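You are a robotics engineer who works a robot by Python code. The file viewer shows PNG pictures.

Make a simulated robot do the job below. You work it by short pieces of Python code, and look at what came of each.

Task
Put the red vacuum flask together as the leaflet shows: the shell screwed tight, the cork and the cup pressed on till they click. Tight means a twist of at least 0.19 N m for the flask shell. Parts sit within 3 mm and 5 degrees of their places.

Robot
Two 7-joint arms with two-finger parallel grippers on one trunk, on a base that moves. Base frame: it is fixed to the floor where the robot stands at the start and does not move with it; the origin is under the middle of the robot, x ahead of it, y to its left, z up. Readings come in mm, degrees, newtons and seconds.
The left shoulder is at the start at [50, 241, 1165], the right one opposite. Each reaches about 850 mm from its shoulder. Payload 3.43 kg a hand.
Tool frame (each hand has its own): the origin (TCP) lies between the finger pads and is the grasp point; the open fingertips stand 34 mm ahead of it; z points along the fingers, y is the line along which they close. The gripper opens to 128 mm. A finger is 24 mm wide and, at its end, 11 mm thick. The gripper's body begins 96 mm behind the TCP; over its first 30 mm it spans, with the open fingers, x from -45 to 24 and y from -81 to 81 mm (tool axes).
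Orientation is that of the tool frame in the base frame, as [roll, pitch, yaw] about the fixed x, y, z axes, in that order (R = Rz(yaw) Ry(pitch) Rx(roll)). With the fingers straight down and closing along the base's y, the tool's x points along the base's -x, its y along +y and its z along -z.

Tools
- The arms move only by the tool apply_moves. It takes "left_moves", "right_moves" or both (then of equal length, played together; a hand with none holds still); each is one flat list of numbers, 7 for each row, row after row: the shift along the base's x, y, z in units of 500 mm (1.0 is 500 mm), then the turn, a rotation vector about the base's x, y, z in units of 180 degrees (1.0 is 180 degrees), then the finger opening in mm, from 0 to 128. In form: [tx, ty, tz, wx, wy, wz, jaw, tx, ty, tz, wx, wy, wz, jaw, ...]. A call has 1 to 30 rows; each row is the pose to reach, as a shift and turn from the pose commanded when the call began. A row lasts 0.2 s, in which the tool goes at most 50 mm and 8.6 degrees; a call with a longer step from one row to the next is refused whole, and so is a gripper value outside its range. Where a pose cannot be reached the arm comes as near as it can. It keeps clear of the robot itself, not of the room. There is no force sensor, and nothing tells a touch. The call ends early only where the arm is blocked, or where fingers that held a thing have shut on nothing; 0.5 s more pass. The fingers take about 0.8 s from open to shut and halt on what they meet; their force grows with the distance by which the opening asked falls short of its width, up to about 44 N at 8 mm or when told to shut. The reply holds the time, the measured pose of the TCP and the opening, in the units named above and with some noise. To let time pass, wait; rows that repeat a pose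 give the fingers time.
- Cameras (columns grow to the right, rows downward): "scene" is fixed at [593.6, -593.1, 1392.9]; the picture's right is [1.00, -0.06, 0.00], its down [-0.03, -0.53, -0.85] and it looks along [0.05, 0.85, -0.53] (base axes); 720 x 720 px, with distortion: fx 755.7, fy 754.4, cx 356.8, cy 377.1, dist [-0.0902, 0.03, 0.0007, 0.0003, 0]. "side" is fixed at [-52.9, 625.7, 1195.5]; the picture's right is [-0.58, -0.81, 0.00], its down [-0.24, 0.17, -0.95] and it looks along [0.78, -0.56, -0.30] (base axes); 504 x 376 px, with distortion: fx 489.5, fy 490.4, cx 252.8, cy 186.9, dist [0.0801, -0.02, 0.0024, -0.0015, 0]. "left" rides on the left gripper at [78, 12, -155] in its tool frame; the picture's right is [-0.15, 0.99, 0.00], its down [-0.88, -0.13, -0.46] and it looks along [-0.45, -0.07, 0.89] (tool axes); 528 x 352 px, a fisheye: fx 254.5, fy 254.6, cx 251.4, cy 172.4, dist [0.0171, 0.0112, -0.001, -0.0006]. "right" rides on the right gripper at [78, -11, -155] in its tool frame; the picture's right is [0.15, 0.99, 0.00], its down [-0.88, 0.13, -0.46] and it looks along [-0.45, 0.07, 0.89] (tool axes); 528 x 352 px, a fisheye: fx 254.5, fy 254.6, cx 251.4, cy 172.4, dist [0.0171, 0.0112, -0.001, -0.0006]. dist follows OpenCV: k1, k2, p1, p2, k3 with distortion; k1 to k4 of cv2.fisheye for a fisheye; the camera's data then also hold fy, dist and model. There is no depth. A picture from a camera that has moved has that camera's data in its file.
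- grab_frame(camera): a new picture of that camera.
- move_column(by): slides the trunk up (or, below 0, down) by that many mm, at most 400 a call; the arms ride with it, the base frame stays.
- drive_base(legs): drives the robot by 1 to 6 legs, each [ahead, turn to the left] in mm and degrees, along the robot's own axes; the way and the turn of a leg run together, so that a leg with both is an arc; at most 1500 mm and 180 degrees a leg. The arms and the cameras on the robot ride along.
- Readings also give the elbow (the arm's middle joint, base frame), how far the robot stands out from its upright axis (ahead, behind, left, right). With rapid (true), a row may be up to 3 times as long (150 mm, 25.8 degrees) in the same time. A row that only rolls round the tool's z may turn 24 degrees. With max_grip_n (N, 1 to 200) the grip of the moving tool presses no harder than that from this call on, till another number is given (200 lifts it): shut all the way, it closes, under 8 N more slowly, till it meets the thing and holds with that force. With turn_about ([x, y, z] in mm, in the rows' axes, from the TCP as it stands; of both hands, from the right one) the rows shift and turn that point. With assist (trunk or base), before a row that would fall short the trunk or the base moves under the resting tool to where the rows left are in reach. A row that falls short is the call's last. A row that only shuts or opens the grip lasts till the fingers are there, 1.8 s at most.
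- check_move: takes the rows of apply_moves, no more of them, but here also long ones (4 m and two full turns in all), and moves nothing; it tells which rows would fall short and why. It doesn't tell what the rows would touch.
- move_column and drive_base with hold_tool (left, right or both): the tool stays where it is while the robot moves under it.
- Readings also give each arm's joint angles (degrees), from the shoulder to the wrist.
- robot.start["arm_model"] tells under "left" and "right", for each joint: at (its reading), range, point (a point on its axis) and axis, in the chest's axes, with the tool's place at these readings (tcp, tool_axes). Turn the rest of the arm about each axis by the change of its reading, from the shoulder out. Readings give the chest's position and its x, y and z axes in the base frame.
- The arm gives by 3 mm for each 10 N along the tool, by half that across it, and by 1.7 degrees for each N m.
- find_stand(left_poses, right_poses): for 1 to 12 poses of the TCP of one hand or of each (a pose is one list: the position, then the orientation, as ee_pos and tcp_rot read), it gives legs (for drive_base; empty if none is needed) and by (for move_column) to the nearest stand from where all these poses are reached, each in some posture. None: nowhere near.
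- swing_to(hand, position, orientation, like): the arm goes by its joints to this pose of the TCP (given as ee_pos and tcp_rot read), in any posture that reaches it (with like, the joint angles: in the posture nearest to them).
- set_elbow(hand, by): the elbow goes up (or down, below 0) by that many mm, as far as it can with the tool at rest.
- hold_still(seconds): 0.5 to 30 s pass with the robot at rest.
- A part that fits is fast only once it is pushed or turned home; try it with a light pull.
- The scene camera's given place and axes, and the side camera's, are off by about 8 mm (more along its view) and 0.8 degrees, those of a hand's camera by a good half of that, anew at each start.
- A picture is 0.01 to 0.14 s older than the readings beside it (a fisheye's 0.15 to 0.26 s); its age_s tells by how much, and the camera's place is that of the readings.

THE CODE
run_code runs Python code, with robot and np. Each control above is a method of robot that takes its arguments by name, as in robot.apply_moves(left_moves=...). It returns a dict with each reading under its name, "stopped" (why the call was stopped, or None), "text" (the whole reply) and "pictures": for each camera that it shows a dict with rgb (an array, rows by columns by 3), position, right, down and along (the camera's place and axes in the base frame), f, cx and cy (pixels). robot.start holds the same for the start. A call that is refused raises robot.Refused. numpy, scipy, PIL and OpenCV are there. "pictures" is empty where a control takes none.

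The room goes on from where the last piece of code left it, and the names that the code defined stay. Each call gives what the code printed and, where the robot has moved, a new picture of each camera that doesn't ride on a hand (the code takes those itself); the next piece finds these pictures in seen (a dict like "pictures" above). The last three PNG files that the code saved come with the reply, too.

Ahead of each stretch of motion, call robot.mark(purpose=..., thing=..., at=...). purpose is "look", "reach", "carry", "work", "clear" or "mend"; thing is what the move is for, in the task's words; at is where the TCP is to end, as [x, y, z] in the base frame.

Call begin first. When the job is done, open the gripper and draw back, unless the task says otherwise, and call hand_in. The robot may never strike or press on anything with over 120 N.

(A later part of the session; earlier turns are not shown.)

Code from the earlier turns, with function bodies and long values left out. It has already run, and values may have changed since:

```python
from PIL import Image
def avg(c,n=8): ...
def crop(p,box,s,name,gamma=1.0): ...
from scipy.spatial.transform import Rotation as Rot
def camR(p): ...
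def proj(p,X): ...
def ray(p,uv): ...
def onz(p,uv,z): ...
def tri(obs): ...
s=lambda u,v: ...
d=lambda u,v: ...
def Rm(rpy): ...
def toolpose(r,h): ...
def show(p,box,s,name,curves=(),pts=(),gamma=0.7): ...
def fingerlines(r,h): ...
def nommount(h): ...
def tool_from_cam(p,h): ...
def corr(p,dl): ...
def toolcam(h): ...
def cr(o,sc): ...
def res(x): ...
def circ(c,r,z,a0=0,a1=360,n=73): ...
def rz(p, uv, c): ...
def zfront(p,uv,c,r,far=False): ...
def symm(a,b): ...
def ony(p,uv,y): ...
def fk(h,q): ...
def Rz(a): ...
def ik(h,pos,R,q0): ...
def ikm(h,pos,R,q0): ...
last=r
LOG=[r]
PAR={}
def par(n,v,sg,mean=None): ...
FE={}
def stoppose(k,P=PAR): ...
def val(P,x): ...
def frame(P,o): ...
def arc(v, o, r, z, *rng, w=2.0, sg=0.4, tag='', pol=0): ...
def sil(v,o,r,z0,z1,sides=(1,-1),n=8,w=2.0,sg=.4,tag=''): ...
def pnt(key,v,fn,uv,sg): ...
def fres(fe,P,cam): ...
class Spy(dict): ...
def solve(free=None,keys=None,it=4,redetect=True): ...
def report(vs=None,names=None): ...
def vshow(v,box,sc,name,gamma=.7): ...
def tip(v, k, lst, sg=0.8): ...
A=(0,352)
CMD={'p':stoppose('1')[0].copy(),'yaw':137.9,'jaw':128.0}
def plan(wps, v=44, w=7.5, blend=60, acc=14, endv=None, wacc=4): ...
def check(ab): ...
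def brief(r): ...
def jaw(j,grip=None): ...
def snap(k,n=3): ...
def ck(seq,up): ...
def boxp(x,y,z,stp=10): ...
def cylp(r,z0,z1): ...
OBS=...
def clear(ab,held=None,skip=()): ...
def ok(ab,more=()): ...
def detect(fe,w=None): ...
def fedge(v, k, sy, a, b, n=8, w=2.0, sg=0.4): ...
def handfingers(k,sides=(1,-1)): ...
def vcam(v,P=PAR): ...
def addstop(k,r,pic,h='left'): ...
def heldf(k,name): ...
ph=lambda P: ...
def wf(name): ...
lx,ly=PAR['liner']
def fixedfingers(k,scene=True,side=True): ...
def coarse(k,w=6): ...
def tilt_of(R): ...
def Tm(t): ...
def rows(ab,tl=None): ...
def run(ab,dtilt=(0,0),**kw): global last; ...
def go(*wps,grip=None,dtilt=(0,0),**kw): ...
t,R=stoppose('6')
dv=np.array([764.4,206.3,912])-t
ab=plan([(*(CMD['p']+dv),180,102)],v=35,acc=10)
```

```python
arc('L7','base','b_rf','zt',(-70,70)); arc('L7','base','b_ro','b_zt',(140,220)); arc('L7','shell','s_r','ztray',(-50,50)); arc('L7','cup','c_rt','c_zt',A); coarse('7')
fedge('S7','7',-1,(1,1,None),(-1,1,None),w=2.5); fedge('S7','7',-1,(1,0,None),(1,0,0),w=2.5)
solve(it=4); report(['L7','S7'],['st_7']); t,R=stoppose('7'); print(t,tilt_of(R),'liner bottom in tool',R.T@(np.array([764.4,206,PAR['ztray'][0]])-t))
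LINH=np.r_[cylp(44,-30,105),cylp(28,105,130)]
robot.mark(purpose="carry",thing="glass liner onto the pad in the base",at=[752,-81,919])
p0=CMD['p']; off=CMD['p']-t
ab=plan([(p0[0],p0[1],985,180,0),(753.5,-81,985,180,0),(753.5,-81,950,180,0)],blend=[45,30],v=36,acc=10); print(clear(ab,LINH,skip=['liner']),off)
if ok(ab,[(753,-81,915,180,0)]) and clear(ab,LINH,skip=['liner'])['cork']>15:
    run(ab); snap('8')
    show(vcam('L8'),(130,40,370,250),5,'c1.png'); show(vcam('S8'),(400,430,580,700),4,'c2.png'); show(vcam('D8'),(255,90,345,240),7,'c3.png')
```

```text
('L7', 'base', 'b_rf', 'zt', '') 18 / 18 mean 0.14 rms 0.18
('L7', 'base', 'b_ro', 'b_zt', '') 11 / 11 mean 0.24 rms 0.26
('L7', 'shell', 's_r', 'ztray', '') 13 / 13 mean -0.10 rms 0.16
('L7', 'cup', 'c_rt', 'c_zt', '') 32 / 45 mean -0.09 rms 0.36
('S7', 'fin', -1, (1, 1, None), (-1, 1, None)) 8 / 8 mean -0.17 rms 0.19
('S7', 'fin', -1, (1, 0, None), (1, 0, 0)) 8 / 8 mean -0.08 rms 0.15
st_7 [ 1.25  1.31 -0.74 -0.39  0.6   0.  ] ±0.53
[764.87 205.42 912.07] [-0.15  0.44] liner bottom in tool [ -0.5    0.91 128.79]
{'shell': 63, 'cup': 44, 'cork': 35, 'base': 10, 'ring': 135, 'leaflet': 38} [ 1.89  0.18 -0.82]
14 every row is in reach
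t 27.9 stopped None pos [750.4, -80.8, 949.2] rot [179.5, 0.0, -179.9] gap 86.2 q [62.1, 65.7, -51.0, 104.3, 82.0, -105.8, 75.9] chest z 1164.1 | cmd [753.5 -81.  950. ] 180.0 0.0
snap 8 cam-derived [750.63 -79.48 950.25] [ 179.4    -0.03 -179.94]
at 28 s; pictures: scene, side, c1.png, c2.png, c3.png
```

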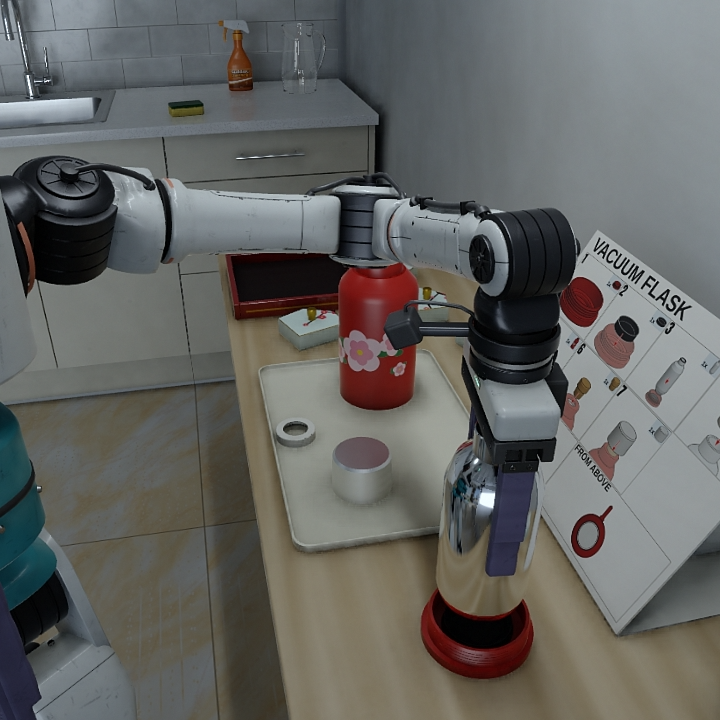

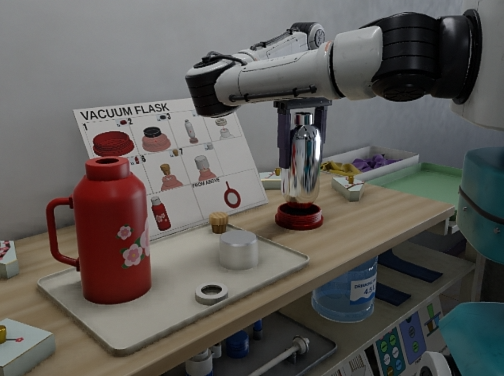

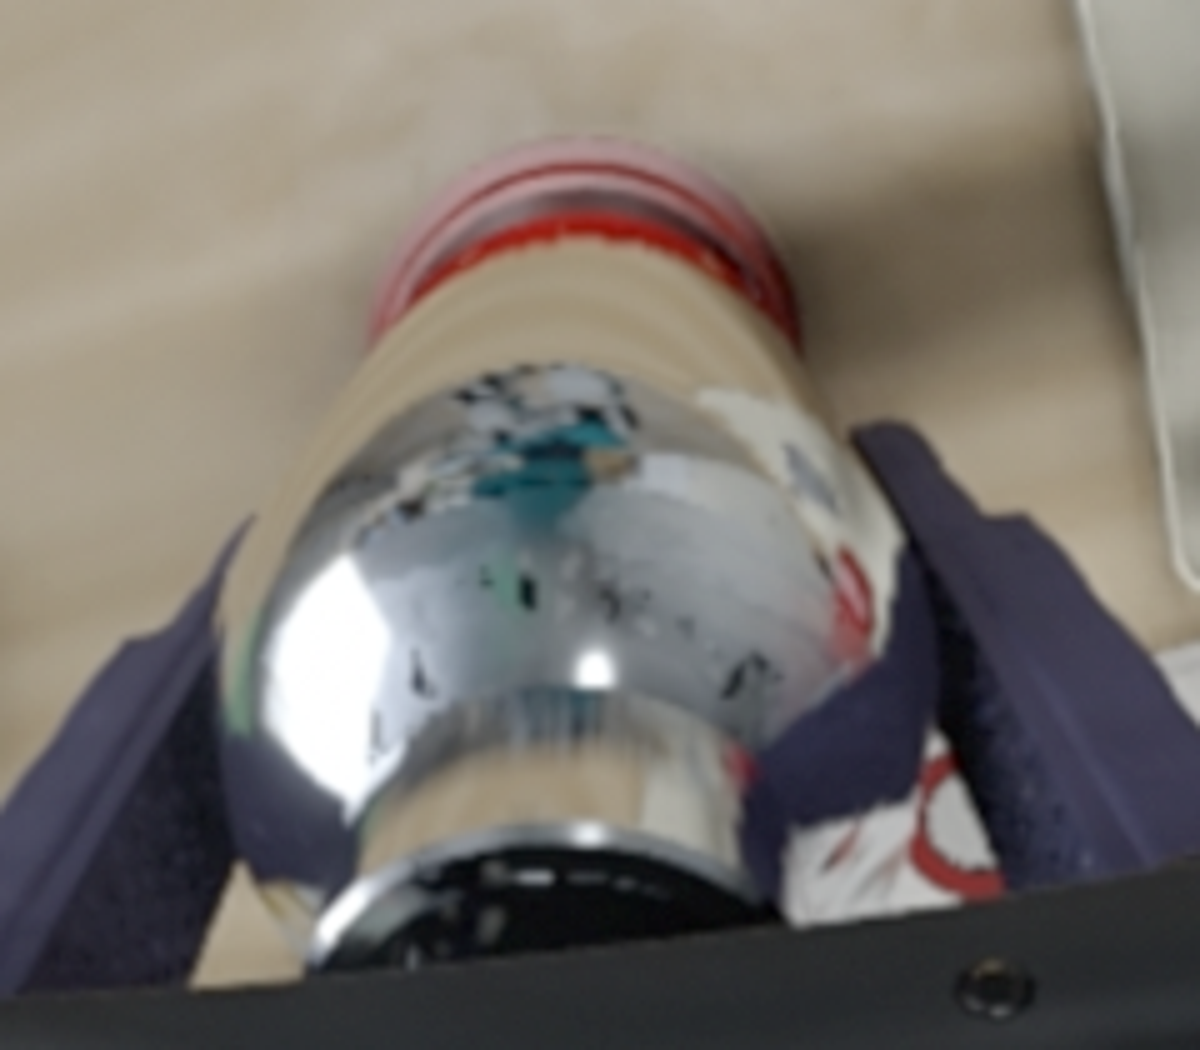

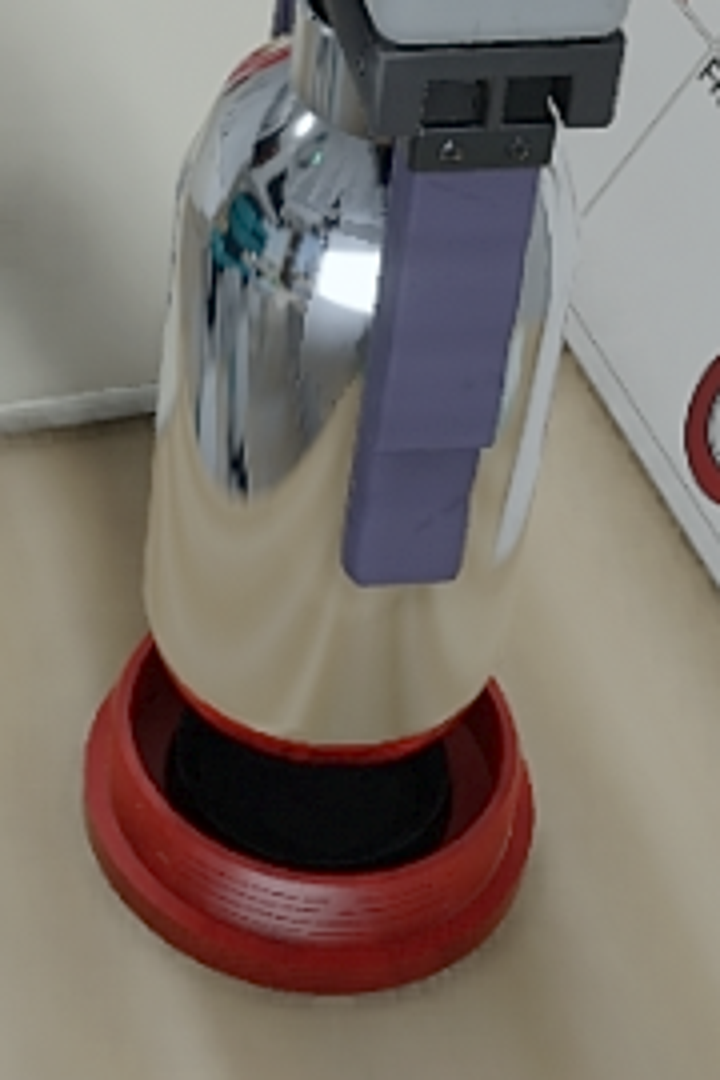

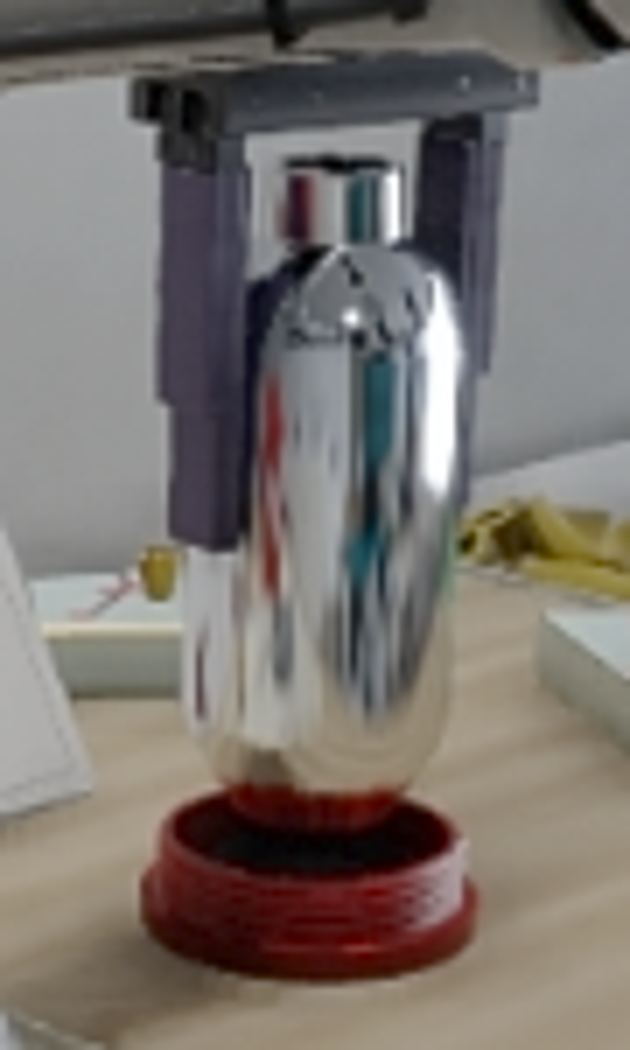

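```python
par('p_rf',27.3,2); par('p_df',8,3)
dfl=lambda P:-P['p_df'][0]
arc('L3',heldf('3','h_pad'),'p_rf',dfl,(125,230),w=3,pol=-1,tag='f'); arc('L2','pad','p_rf',lambda P:P['p_zt'][0]-P['p_df'][0],(120,240),w=3,pol=-1,tag='f'); arc('L6',wf('pad2'),'p_rf',dfl,(70,290),w=2,pol=-1,tag='f'); arc('S0','pad','p_rf',lambda P:P['p_zt'][0]-P['p_df'][0],(90,130),(230,270),w=2,pol=-1,tag='f')
arc('L8','base','b_rf','b_zf',(-85,-40),(40,85)); arc('L8','cork','k_r','k_zt',(70,290),sg=.8); arc('L8','cork','k_rs','ztray',(-50,50),sg=.7); arc('L8','cup','c_rt','c_zt',A,sg=.8)
fedge('S8','8',-1,(1,1,None),(-1,1,None),w=3); fedge('S8','8',-1,(1,0,None),(1,0,-70),w=3); fedge('D8','8',1,(1,1,None),(-1,1,None),n=4)
solve(it=6); report(['L8','S8','D8'],['st_8','p_rf','p_df','pad2','base']); t,R=stoppose('8'); print(t,tilt_of(R))
t7,R7=stoppose('7'); lb=R7.T@(np.array([764.4,206,PAR['ztray'][0]])-t7); lb[1]=0; print('foot',t+R@lb)
def linercurves(cam,c,R):
    return [proj(cam,circ((0,0),r,z)@R.T+c) for r,z in ((25,0),(43.3,40),(43.3,152),(21.7,210))]
vshow('L8',(130,0,528,250),3,'c1.png'); c=vcam('S8'); show(c,(400,430,580,700),4,'c2.png',linercurves(c,t+R@lb,R@R7.T)); c=vcam('D8'); show(c,(255,90,345,240),7,'c3.png',linercurves(c,t+R@lb,R@R7.T))
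```

```text
('L8', 'base', 'b_rf', 'b_zf', '') 9 / 12 mean -0.06 rms 0.33
('L8', 'cork', 'k_r', 'k_zt', '') 27 / 28 mean -0.25 rms 0.65
('L8', 'cork', 'k_rs', 'ztray', '') 13 / 13 mean -0.15 rms 0.54
('L8', 'cup', 'c_rt', 'c_zt', '') 35 / 45 mean 0.14 rms 0.22
('S8', 'fin', -1, (1, 1, None), (-1, 1, None)) 8 / 8 mean -0.01 rms 0.13
('S8', 'fin', -1, (1, 0, None), (1, 0, -70)) 7 / 8 mean 0.01 rms 0.15
('D8', 'fin', 1, (1, 1, None), (-1, 1, None)) 4 / 4 mean -0.15 rms 0.19
st_8 [-0.14 -0.99  0.71  0.08  0.09  0.06] ±0.48; p_rf [26.88] ±0.21; p_df [7.97] ±0.47; pad2 [750.98 -81.7  800.06  -0.62  -1.02] ±0.63; base [751.55 -81.12] ±0.49
[750.38 -81.13 950.43] [0.63 0.1 ]
foot [750.73 -79.71 821.75]
at 28 s; pictures: c1.png, c2.png, c3.png
```

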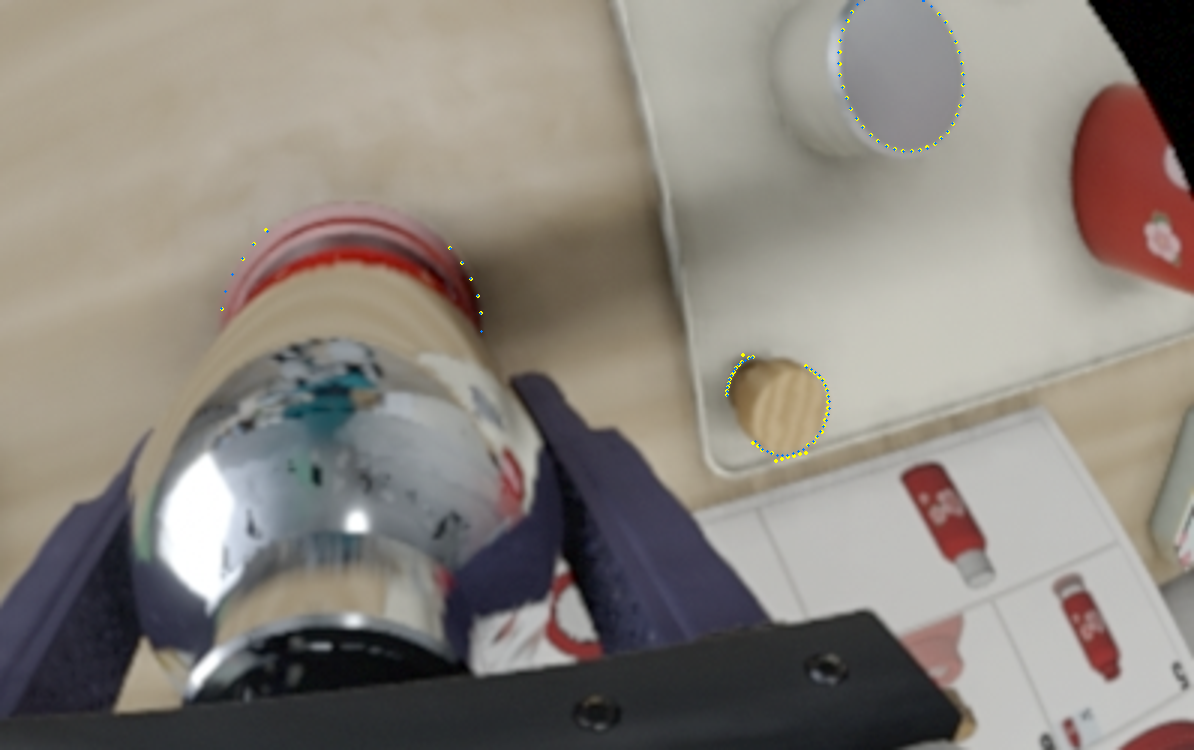

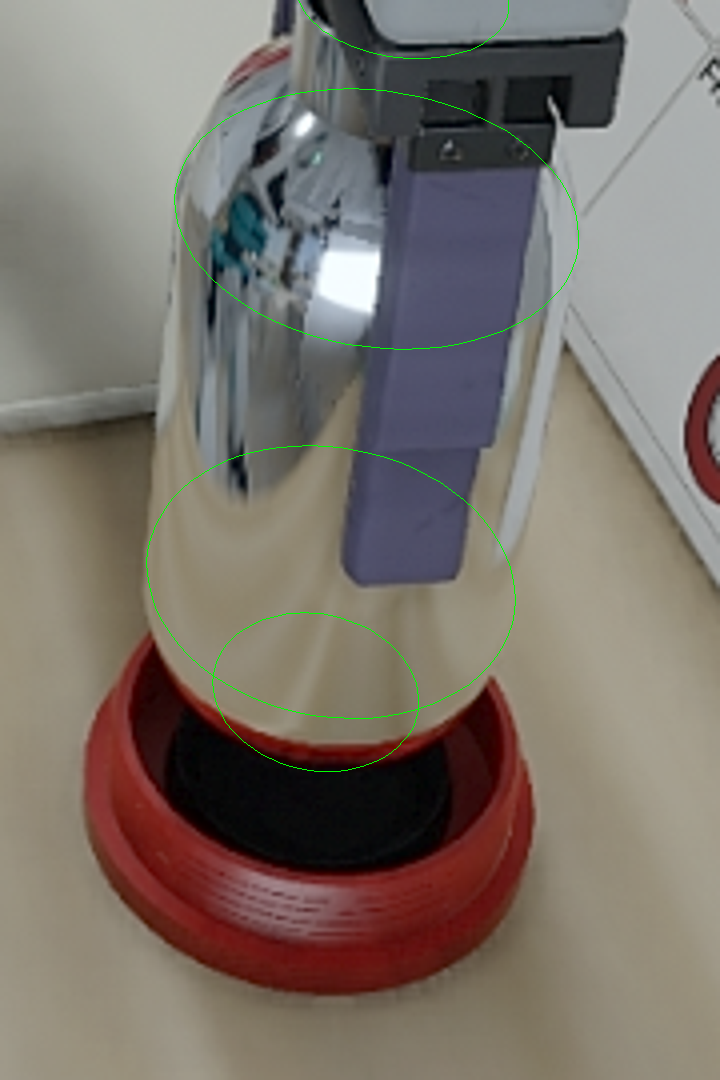

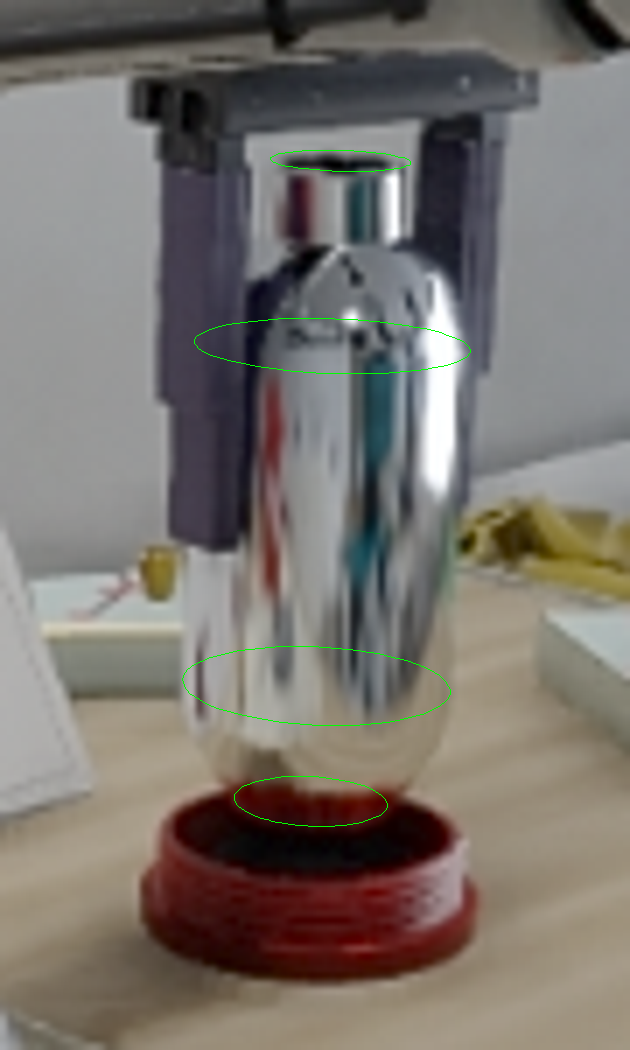

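```python
t,R=stoppose('8'); dt=np.array([-0.6,0.2]); foot=t+Tm(dt)@R@lb
dv=np.array([751.2,-81.5,791.3])-foot; print(dv)
go((*(CMD['p']+dv),180,0),dtilt=dt,acc=6,endv=2.5)
snap('9')
arc('L9','base','b_rf','b_zf',(-80,-40),(40,80),w=3); arc('L9','cork','k_r','k_zt',(70,290),sg=.8); arc('L9','cork','k_rs','ztray',(-50,50),sg=.7); arc('L9','cup','c_rt','c_zt',A,sg=.8); arc('L9','shell','s_r','ztray',(-60,60))
fedge('S9','9',-1,(1,1,None),(-1,1,None),w=3); fedge('S9','9',-1,(1,0,None),(1,0,-70),w=3); fedge('D9','9',1,(1,1,None),(-1,1,None),n=4); arc('S9','base','b_rf','zt',(-70,70))
solve(['st_9','gap_9'],it=6); report(['L9','S9','D9'],['st_9']); t,R=stoppose('9'); print(t,tilt_of(R),'foot',t+R@lb)
c=vcam('S9'); show(c,(400,430,580,700),4,'c2.png',linercurves(c,t+R@lb,R@R7.T))
im=Image.new('RGB',(1440,630)); im.paste(show(vcam('L8'),(130,40,370,250),3,None),(0,0)); im.paste(show(vcam('L9'),(130,40,370,250),3,None),(720,0)); im.save('c1.png')
```

```text
[  0.92  -0.45 -30.44]
t 29.3 stopped None pos [751.8, -81.6, 921.4] rot [179.9, -0.1, -179.8] gap 86.2 q [58.5, 66.0, -51.9, 104.0, 80.0, -101.3, 75.0] chest z 1164.2 | cmd [754.42 -81.45 919.56] 180.0 0.0
snap 9 cam-derived [751.95 -81.84 920.89] [-179.89    0.05 -179.95]
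('L9', 'base', 'b_rf', 'b_zf', '') 8 / 12 mean 0.66 rms 1.33
('L9', 'cork', 'k_r', 'k_zt', '') 23 / 28 mean -0.03 rms 0.75
('L9', 'cork', 'k_rs', 'ztray', '') 12 / 13 mean -0.09 rms 0.46
('L9', 'cup', 'c_rt', 'c_zt', '') 33 / 45 mean 0.25 rms 0.31
('L9', 'shell', 's_r', 'ztray', '') 15 / 16 mean 0.02 rms 0.11
('S9', 'fin', -1, (1, 1, None), (-1, 1, None)) 8 / 8 mean -0.02 rms 0.12
('S9', 'fin', -1, (1, 0, None), (1, 0, -70)) 8 / 8 mean 0.18 rms 0.69
('D9', 'fin', 1, (1, 1, None), (-1, 1, None)) 4 / 4 mean -0.36 rms 0.40
('S9', 'base', 'b_rf', 'zt', '') 18 / 18 mean -0.27 rms 0.29
st_9 [ 0.27 -0.53  0.38 -0.09  0.14 -0.04] ±0.24
[752.14 -82.25 921.52] [-0.1   0.16] foot [752.37 -82.48 792.83]
at 29 s; pictures: scene, side, c2.png, c1.png
```

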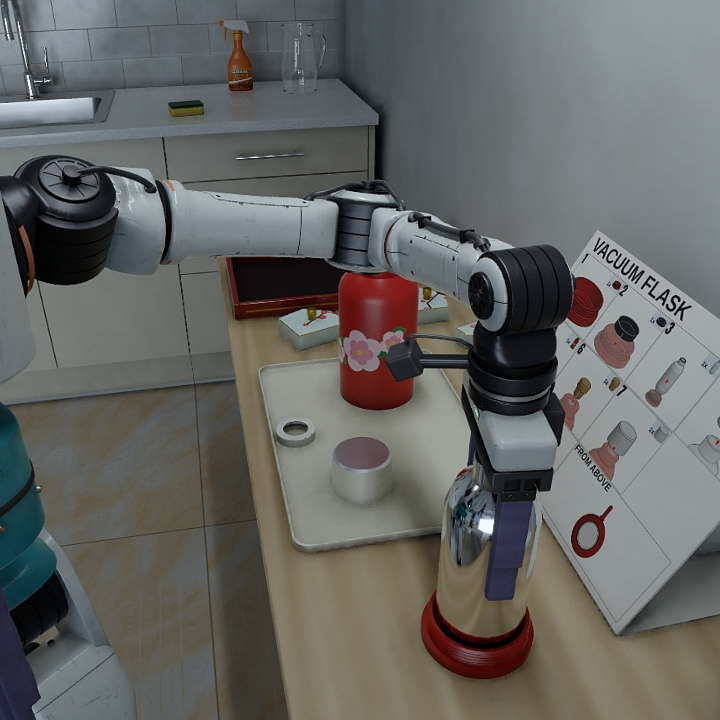

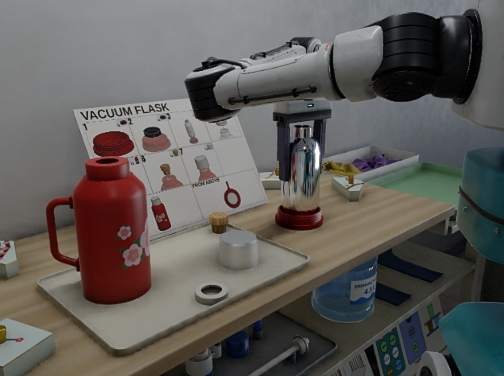

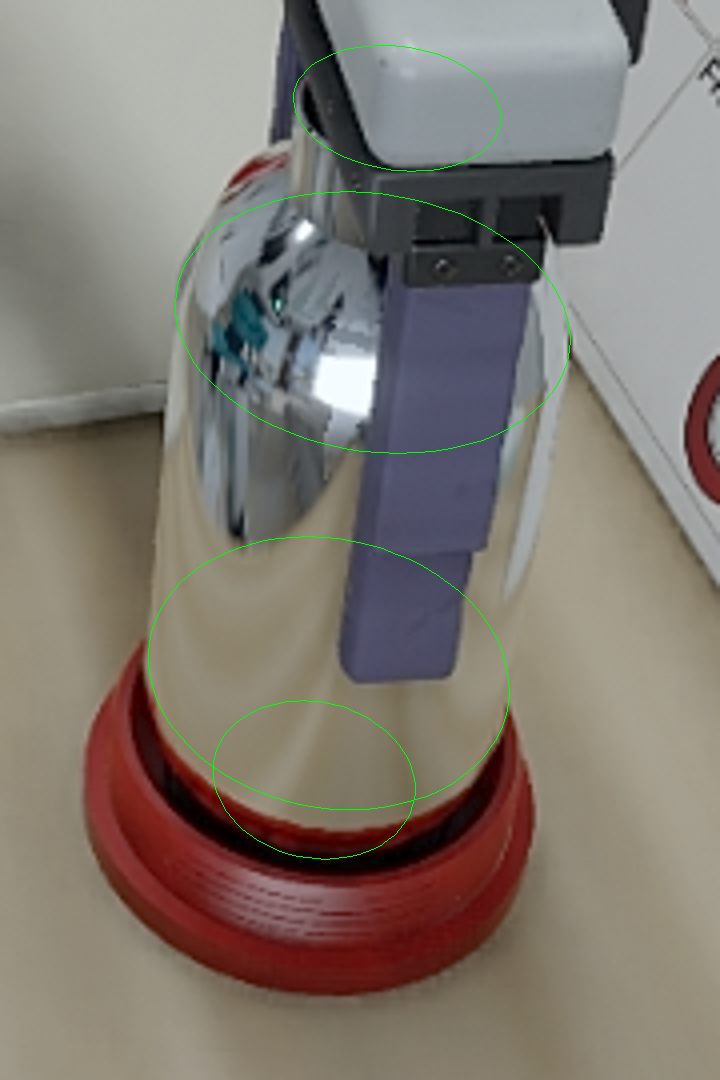

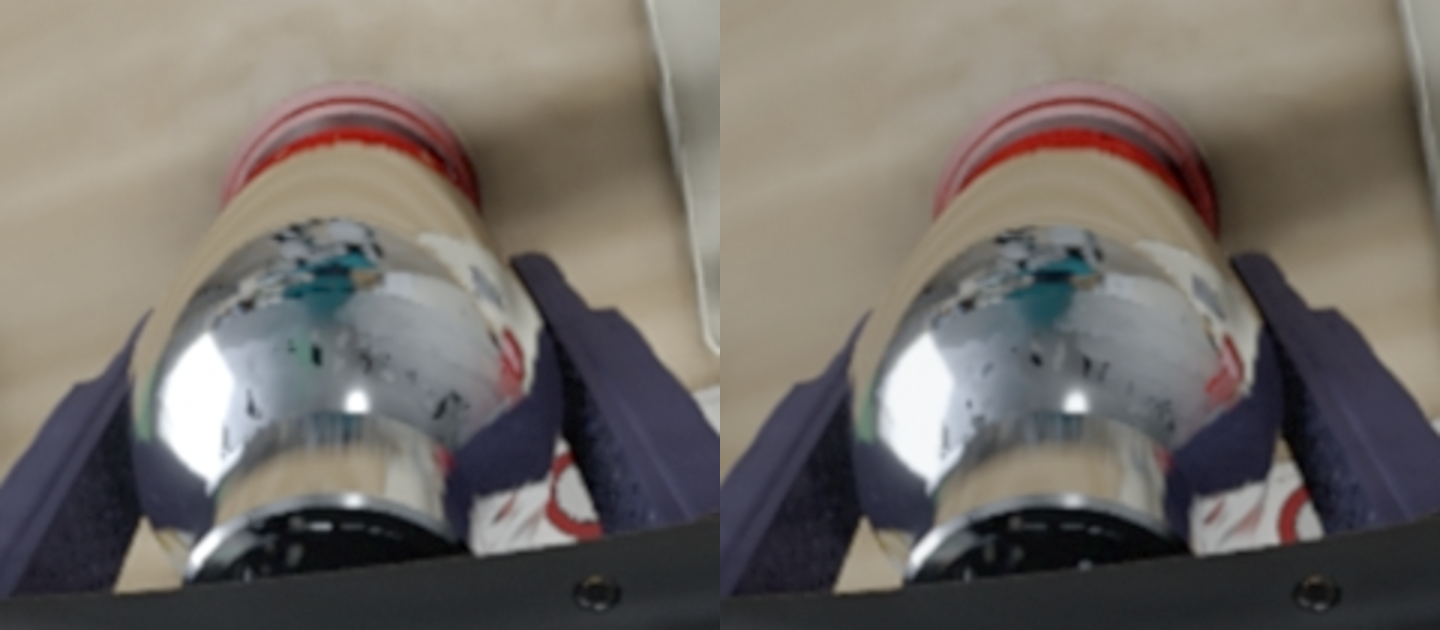

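```python
p0=CMD['p'].copy(); gx,gy=PAR['ring']
OBS['liner']=[(752,-82),[(43.5,790,975),(23,975,1003)]]
j0=CMD['jaw']; CMD['jaw']=108
more=[(gx+2,gy,818,180,70),(gx+2,gy,900,180,50),(650,100,1040,180,50),(754,-81,1060,180,50),(754,-81,1028,180,50)]
ab=plan([(672,p0[1],950,180,108),(655,120,935,180,85),(gx+2.5,gy,880,180,72),(gx+2.5,gy,850,180,70)],blend=[22,80,20],v=42); print(clear(ab)); good=ok(ab,more); CMD['jaw']=j0
if good and clear(ab)['cup']>20:
    robot.mark(purpose="clear",thing="glass liner",at=[672,-81,950])
    jaw(108)
    robot.mark(purpose="reach",thing="white sealing ring",at=[570,265,818])
    run(ab); snap('10'); c=vcam('L10'); show(c,(0,0,528,352),3,'c1.png',[proj(c,circ(PAR['ring'],16.7,795))])
```

```text
{'shell': 41, 'liner': 10, 'cup': 32, 'cork': 125, 'base': 76, 'ring': 22, 'leaflet': 144}
15 left hand would fall short: row 17, 18 (row 17: joint 2 at its end (1 is at the shoulder); short by 10.0 mm and 0.0 degrees; another posture of the arm reaches the last pose; with assist the robot loo
at 29 s; pictures: scene, side
```

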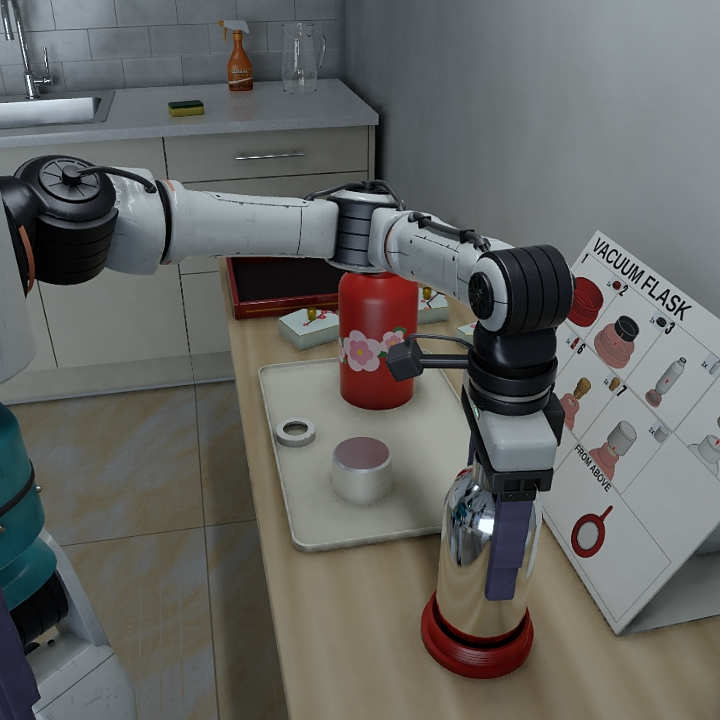

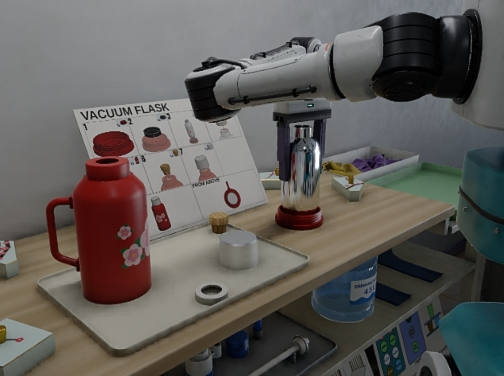

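```python
j0=CMD['jaw']; CMD['jaw']=108
ab=plan([(672,p0[1],950,180,108),(655,120,935,180,85),(gx+2.5,gy,880,180,72),(gx+2.5,gy,850,180,70)],blend=[22,80,20],v=42)
g=[ok(ab,[(gx+2,gy,818,180,70)]+[(*x,180,50) for x in m]) for m in ([(gx+2,gy,860),(660,190,920),(735,70,1050),(754,-81,1060),(754,-81,1028)],[(gx+2,gy,860),(660,120,920),(720,20,1060),(754,-81,1060),(754,-81,1028)])]
CMD['jaw']=j0
if any(g):
    robot.mark(purpose="clear",thing="glass liner",at=[672,-81,950])
    jaw(108)
    robot.mark(purpose="reach",thing="white sealing ring",at=[570,265,818])
    run(ab); snap('10'); c=vcam('L10'); show(c,(0,0,528,352),3,'c1.png',[proj(c,circ(PAR['ring'],16.7,795))])
```

```text
15 every row is in reach
15 every row is in reach
t 30.1 stopped None pos [752.4, -80.9, 920.4] rot [179.9, -0.1, -179.8] gap 107.5 q [58.3, 66.0, -52.1, 104.0, 79.8, -101.1, 75.1] chest z 1164.1 | cmd [754.42 -81.45 919.56] 180.0 108.0
t 33.4 stopped None pos [572.5, 265.8, 848.7] rot [179.9, -0.3, 179.9] gap 71.4 q [57.5, 141.3, -102.9, 132.2, 87.5, -48.8, 30.8] chest z 1164.1 | cmd [572.5  264.77 850.  ] 180.0 70.0
snap 10 cam-derived [573.49 265.48 849.28] [179.88  -0.29 179.89]
at 33 s; pictures: scene, side, c1.png
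```

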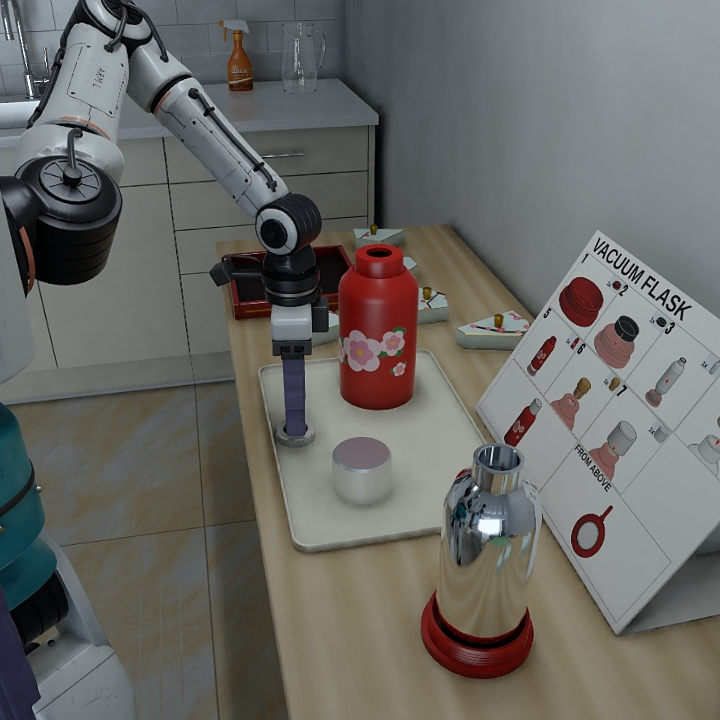

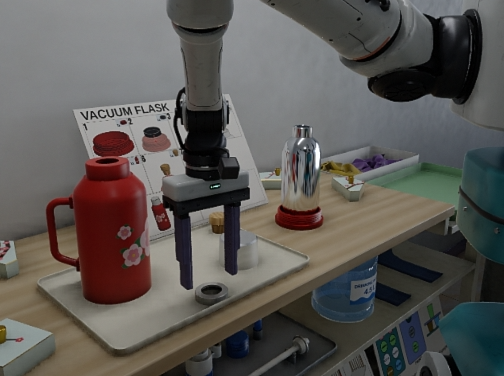

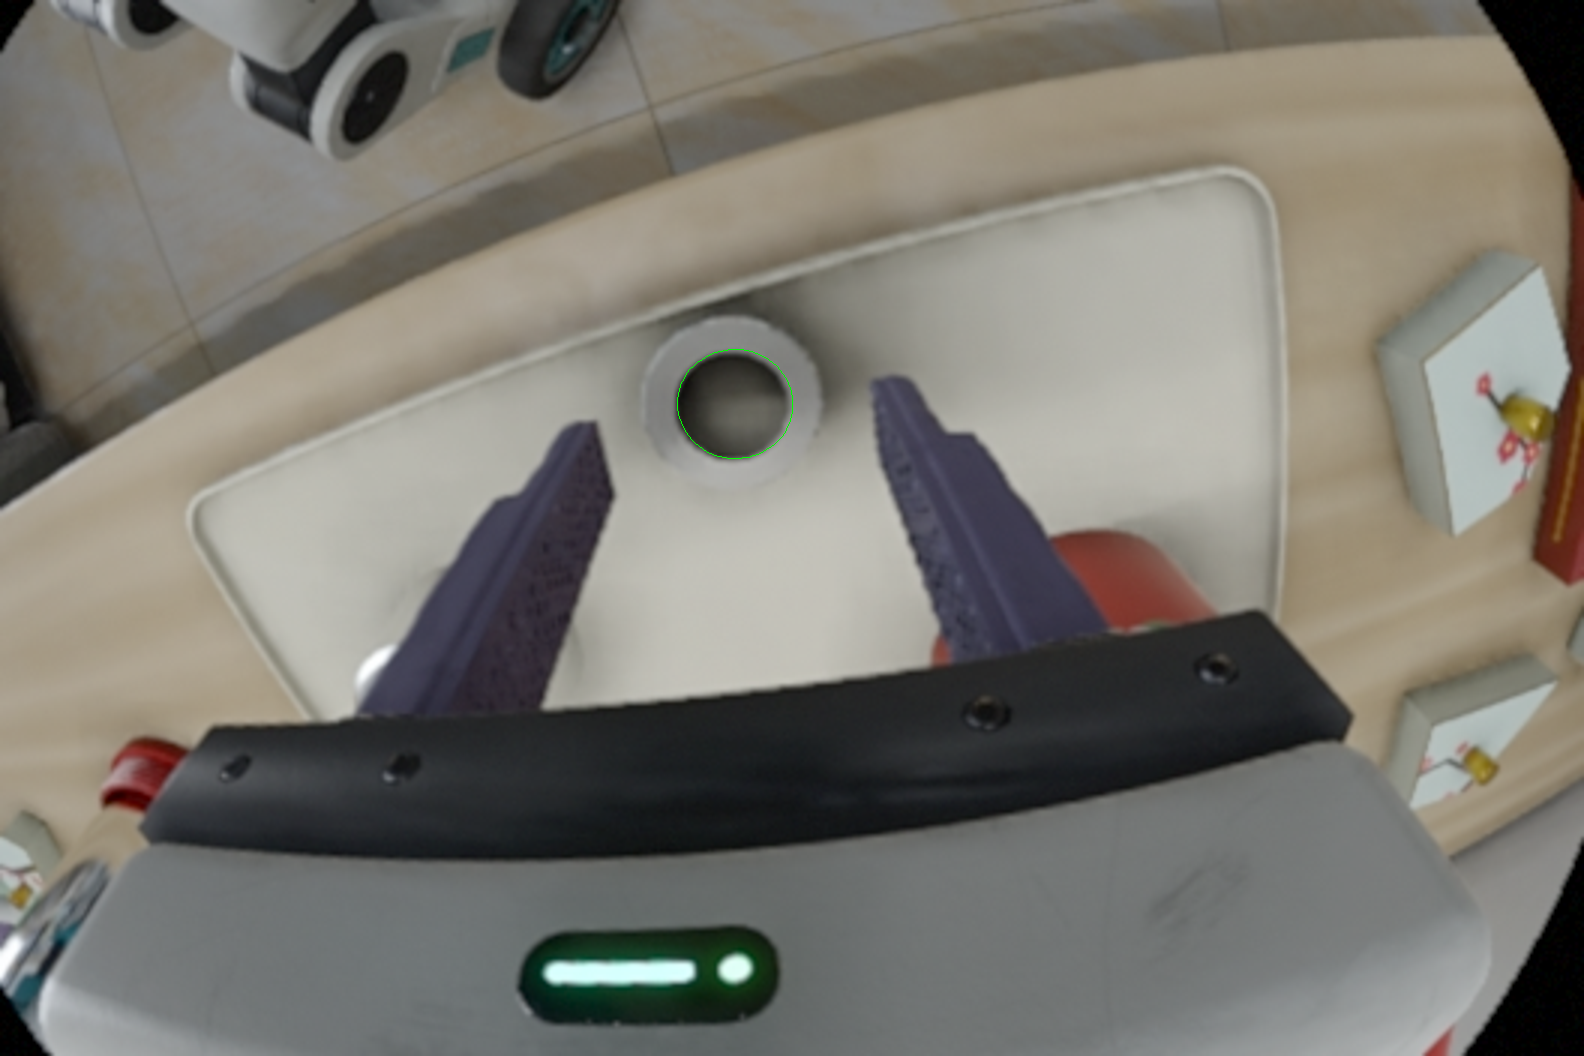

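```python
def fixedfingers(k,scene=True,side=True):
    if scene: fedge('S'+k,k,-1,(1,1,None),(-1,1,None),w=2.5)
    if side: fedge('D'+k,k,-1,(1,0,None),(-1,0,None),n=4); fedge('D'+k,k,-1,(-1,0,None),(-1,0,-60)); fedge('D'+k,k,1,(1,1,None),(-1,1,None),n=4)
handfingers('10'); fixedfingers('10'); fedge('S10','10',-1,(-1,0,20),(-1,0,-70),w=2.5)
arc('L10','ring','g_ri','g_zt',A,w=3); arc('L10','shell','s_r','ztray',(-65,-15),w=3); arc('L10','base','b_rf','zt',(10,75),w=3)
solve(it=5); report(['L10','S10','D10'],['st_10','ring','ztray','g_zt']); t,R=stoppose('10'); print(t,tilt_of(R))
dt=-tilt_of(R)*.8; dv=np.r_[PAR['ring'],PAR['ztray'][0]+34.3+1.0]-t; print(dv,dt)
assert abs(dv[2]+31)<4 and np.abs(dv[:2]).max()<6
go((*(CMD['p']+dv),180,64),dtilt=dt,acc=8,endv=4)
jaw(0,grip=20); snap('11'); c=vcam('L11'); show(c,(150,90,340,240),6,'c1.png',[proj(c,circ(PAR['ring'],16.7,795))]); show(vcam('D11'),(170,250,260,320),10,'c2.png'); show(vcam('S11'),(460,430,540,500),10,'c3.png')
```

```text
('L10', 'fin', 1, (1, 0, None), (-1, 0, None)) 6 / 6 mean -0.28 rms 0.33
('L10', 'fin', 1, (-1, 0, None), (-1, 0, -20)) 8 / 8 mean -0.03 rms 0.12
('L10', 'fin', -1, (1, 0, None), (-1, 0, None)) 6 / 6 mean -0.03 rms 0.08
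('L10', 'fin', -1, (-1, 0, None), (-1, 0, -20)) 8 / 8 mean -0.05 rms 0.10
('S10', 'fin', -1, (1, 1, None), (-1, 1, None)) 7 / 8 mean -0.02 rms 0.12
('D10', 'fin', -1, (1, 0, None), (-1, 0, None)) 4 / 4 mean 0.12 rms 0.14
('D10', 'fin', -1, (-1, 0, None), (-1, 0, -60)) 8 / 8 mean -0.32 rms 0.35
('D10', 'fin', 1, (1, 1, None), (-1, 1, None)) 4 / 4 mean -0.02 rms 0.02
('S10', 'fin', -1, (-1, 0, 20), (-1, 0, -70)) 8 / 8 mean -0.69 rms 0.89
('L10', 'ring', 'g_ri', 'g_zt', '') 45 / 45 mean 0.07 rms 0.26
('L10', 'shell', 's_r', 'ztray', '') 7 / 7 mean -0.09 rms 0.47
('L10', 'base', 'b_rf', 'zt', '') 9 / 9 mean -0.53 rms 1.08
st_10 [-0.26  0.82  0.84 -0.1  -0.04  0.11] ±0.42; ring [570.22 264.52] ±0.42; ztray [783.34] ±0.57; g_zt [795.45] ±0.53
[572.74 266.46 849.84] [0.01 0.25]
[ -2.52  -1.93 -31.2 ] [-0.01 -0.2 ]
t 34.9 stopped None pos [567.1, 261.9, 819.0] rot [180.0, 0.2, 179.9] gap 64.6 q [59.2, 137.5, -109.5, 131.5, 79.8, -44.8, 36.2] chest z 1164.2 | cmd [569.98 262.84 818.8 ] 180.0 64.0
t 36.0 stopped None pos [566.9, 261.4, 819.7] rot [179.9, 0.2, 179.9] gap 52.8 q [59.1, 137.6, -109.3, 131.6, 79.9, -44.9, 36.2] chest z 1164.1 | cmd [569.98 262.84 818.8 ] 180.0 0.0
snap 11 cam-derived [567.42 261.53 818.59] [ 179.88    0.08 -179.99]
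at 36 s; pictures: scene, side, c1.png, c2.png, c3.png
```

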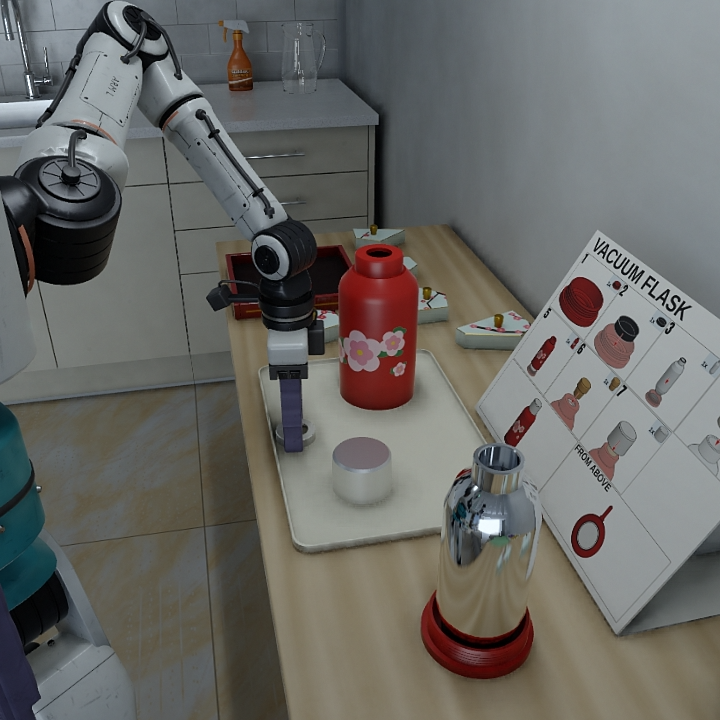

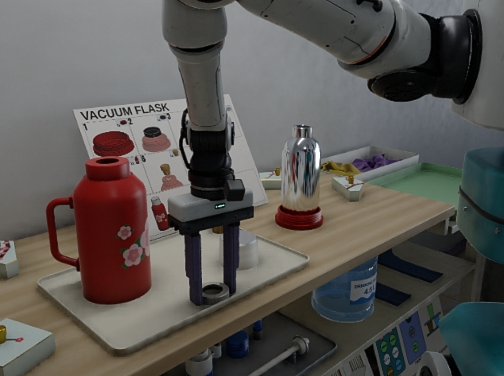

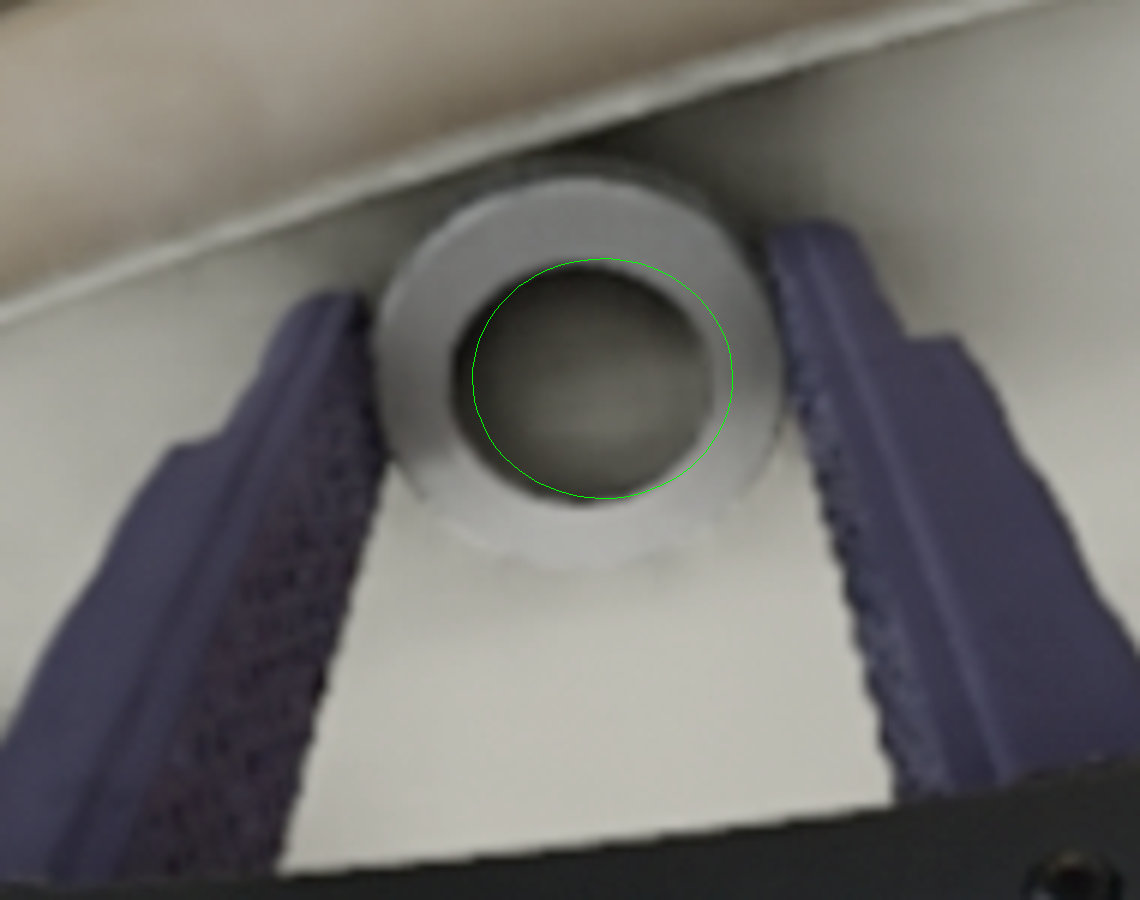

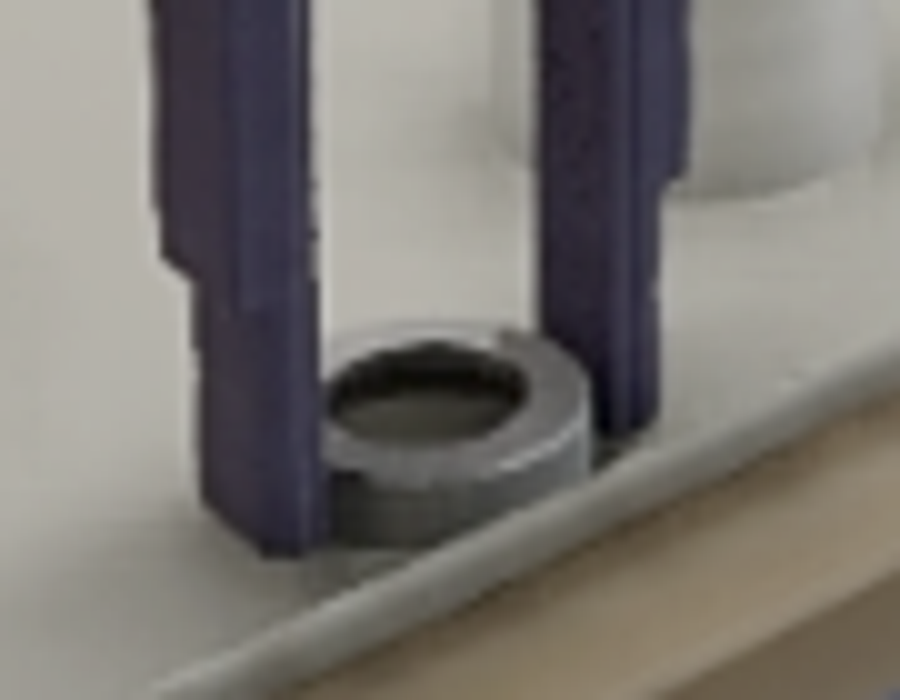

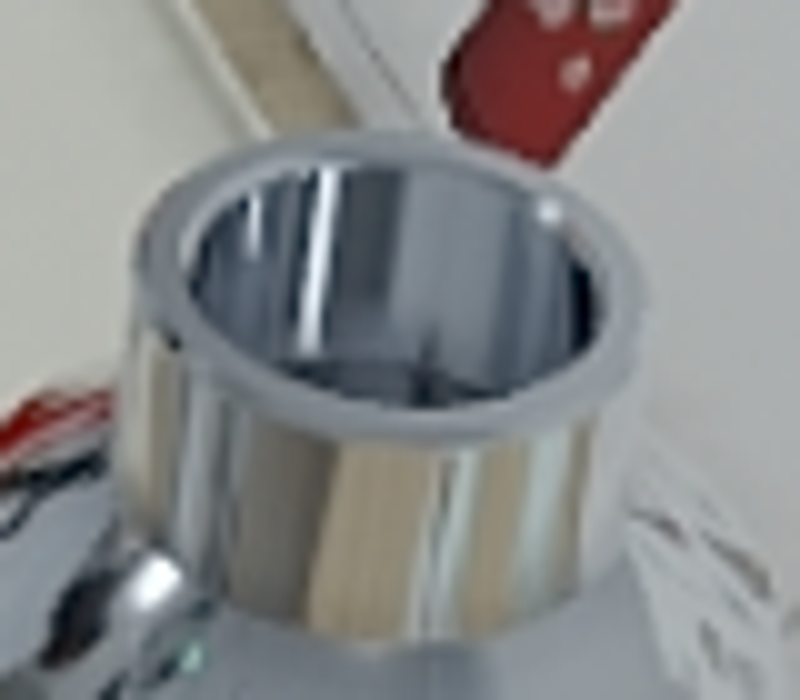

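```python
def fitring(k):
    par('h_ring'+k,[-3,0,23.5,0,0],[3,1,4,1,3]); hf=heldf(k,'h_ring'+k)
    arc('L'+k,hf,'g_ri',0,A,w=3,pol=1); arc('L'+k,hf,'g_r',0,(-70,70),w=2.5,pol=-1)
    ks=[q for q in FE if q[0]=='L'+k and q[1]=='held']; solve(['h_ring'+k],ks,it=6); report(['L'+k],['h_ring'+k])
fitring('11')
robot.mark(purpose="carry",thing="white sealing ring onto the liner's neck",at=[752,-82,1029])
go((CMD['p'][0]+8,CMD['p'][1]-5,860,180,0),acc=8)
snap('12'); fitring('12'); show(vcam('D12'),(170,230,260,320),10,'c2.png')
```

```text
('L11', 'held', 'g_ri', '', '') 45 / 45 mean 0.04 rms 0.26
('L11', 'held', 'g_r', '', '') 18 / 18 mean 0.16 rms 0.65
h_ring11 [-1.75  0.22 20.69  0.27 -1.97] ±1.48
t 37.4 stopped None pos [575.0, 256.4, 862.2] rot [179.9, 0.2, 179.9] gap 52.8 q [57.6, 142.4, -99.5, 133.9, 88.7, -51.1, 31.8] chest z 1164.2 | cmd [577.98 257.84 860.  ] 180.0 0.0
snap 12 cam-derived [576.42 256.39 862.6 ] [179.91   0.23 179.97]
('L12', 'held', 'g_ri', '', '') 20 / 45 mean -0.24 rms 1.13
('L12', 'held', 'g_r', '', '') 11 / 18 mean -0.36 rms 0.94
h_ring12 [-1.92 -0.83 21.33  1.04 -4.3 ] ±1.79
at 37 s; pictures: scene, side, c2.png
```

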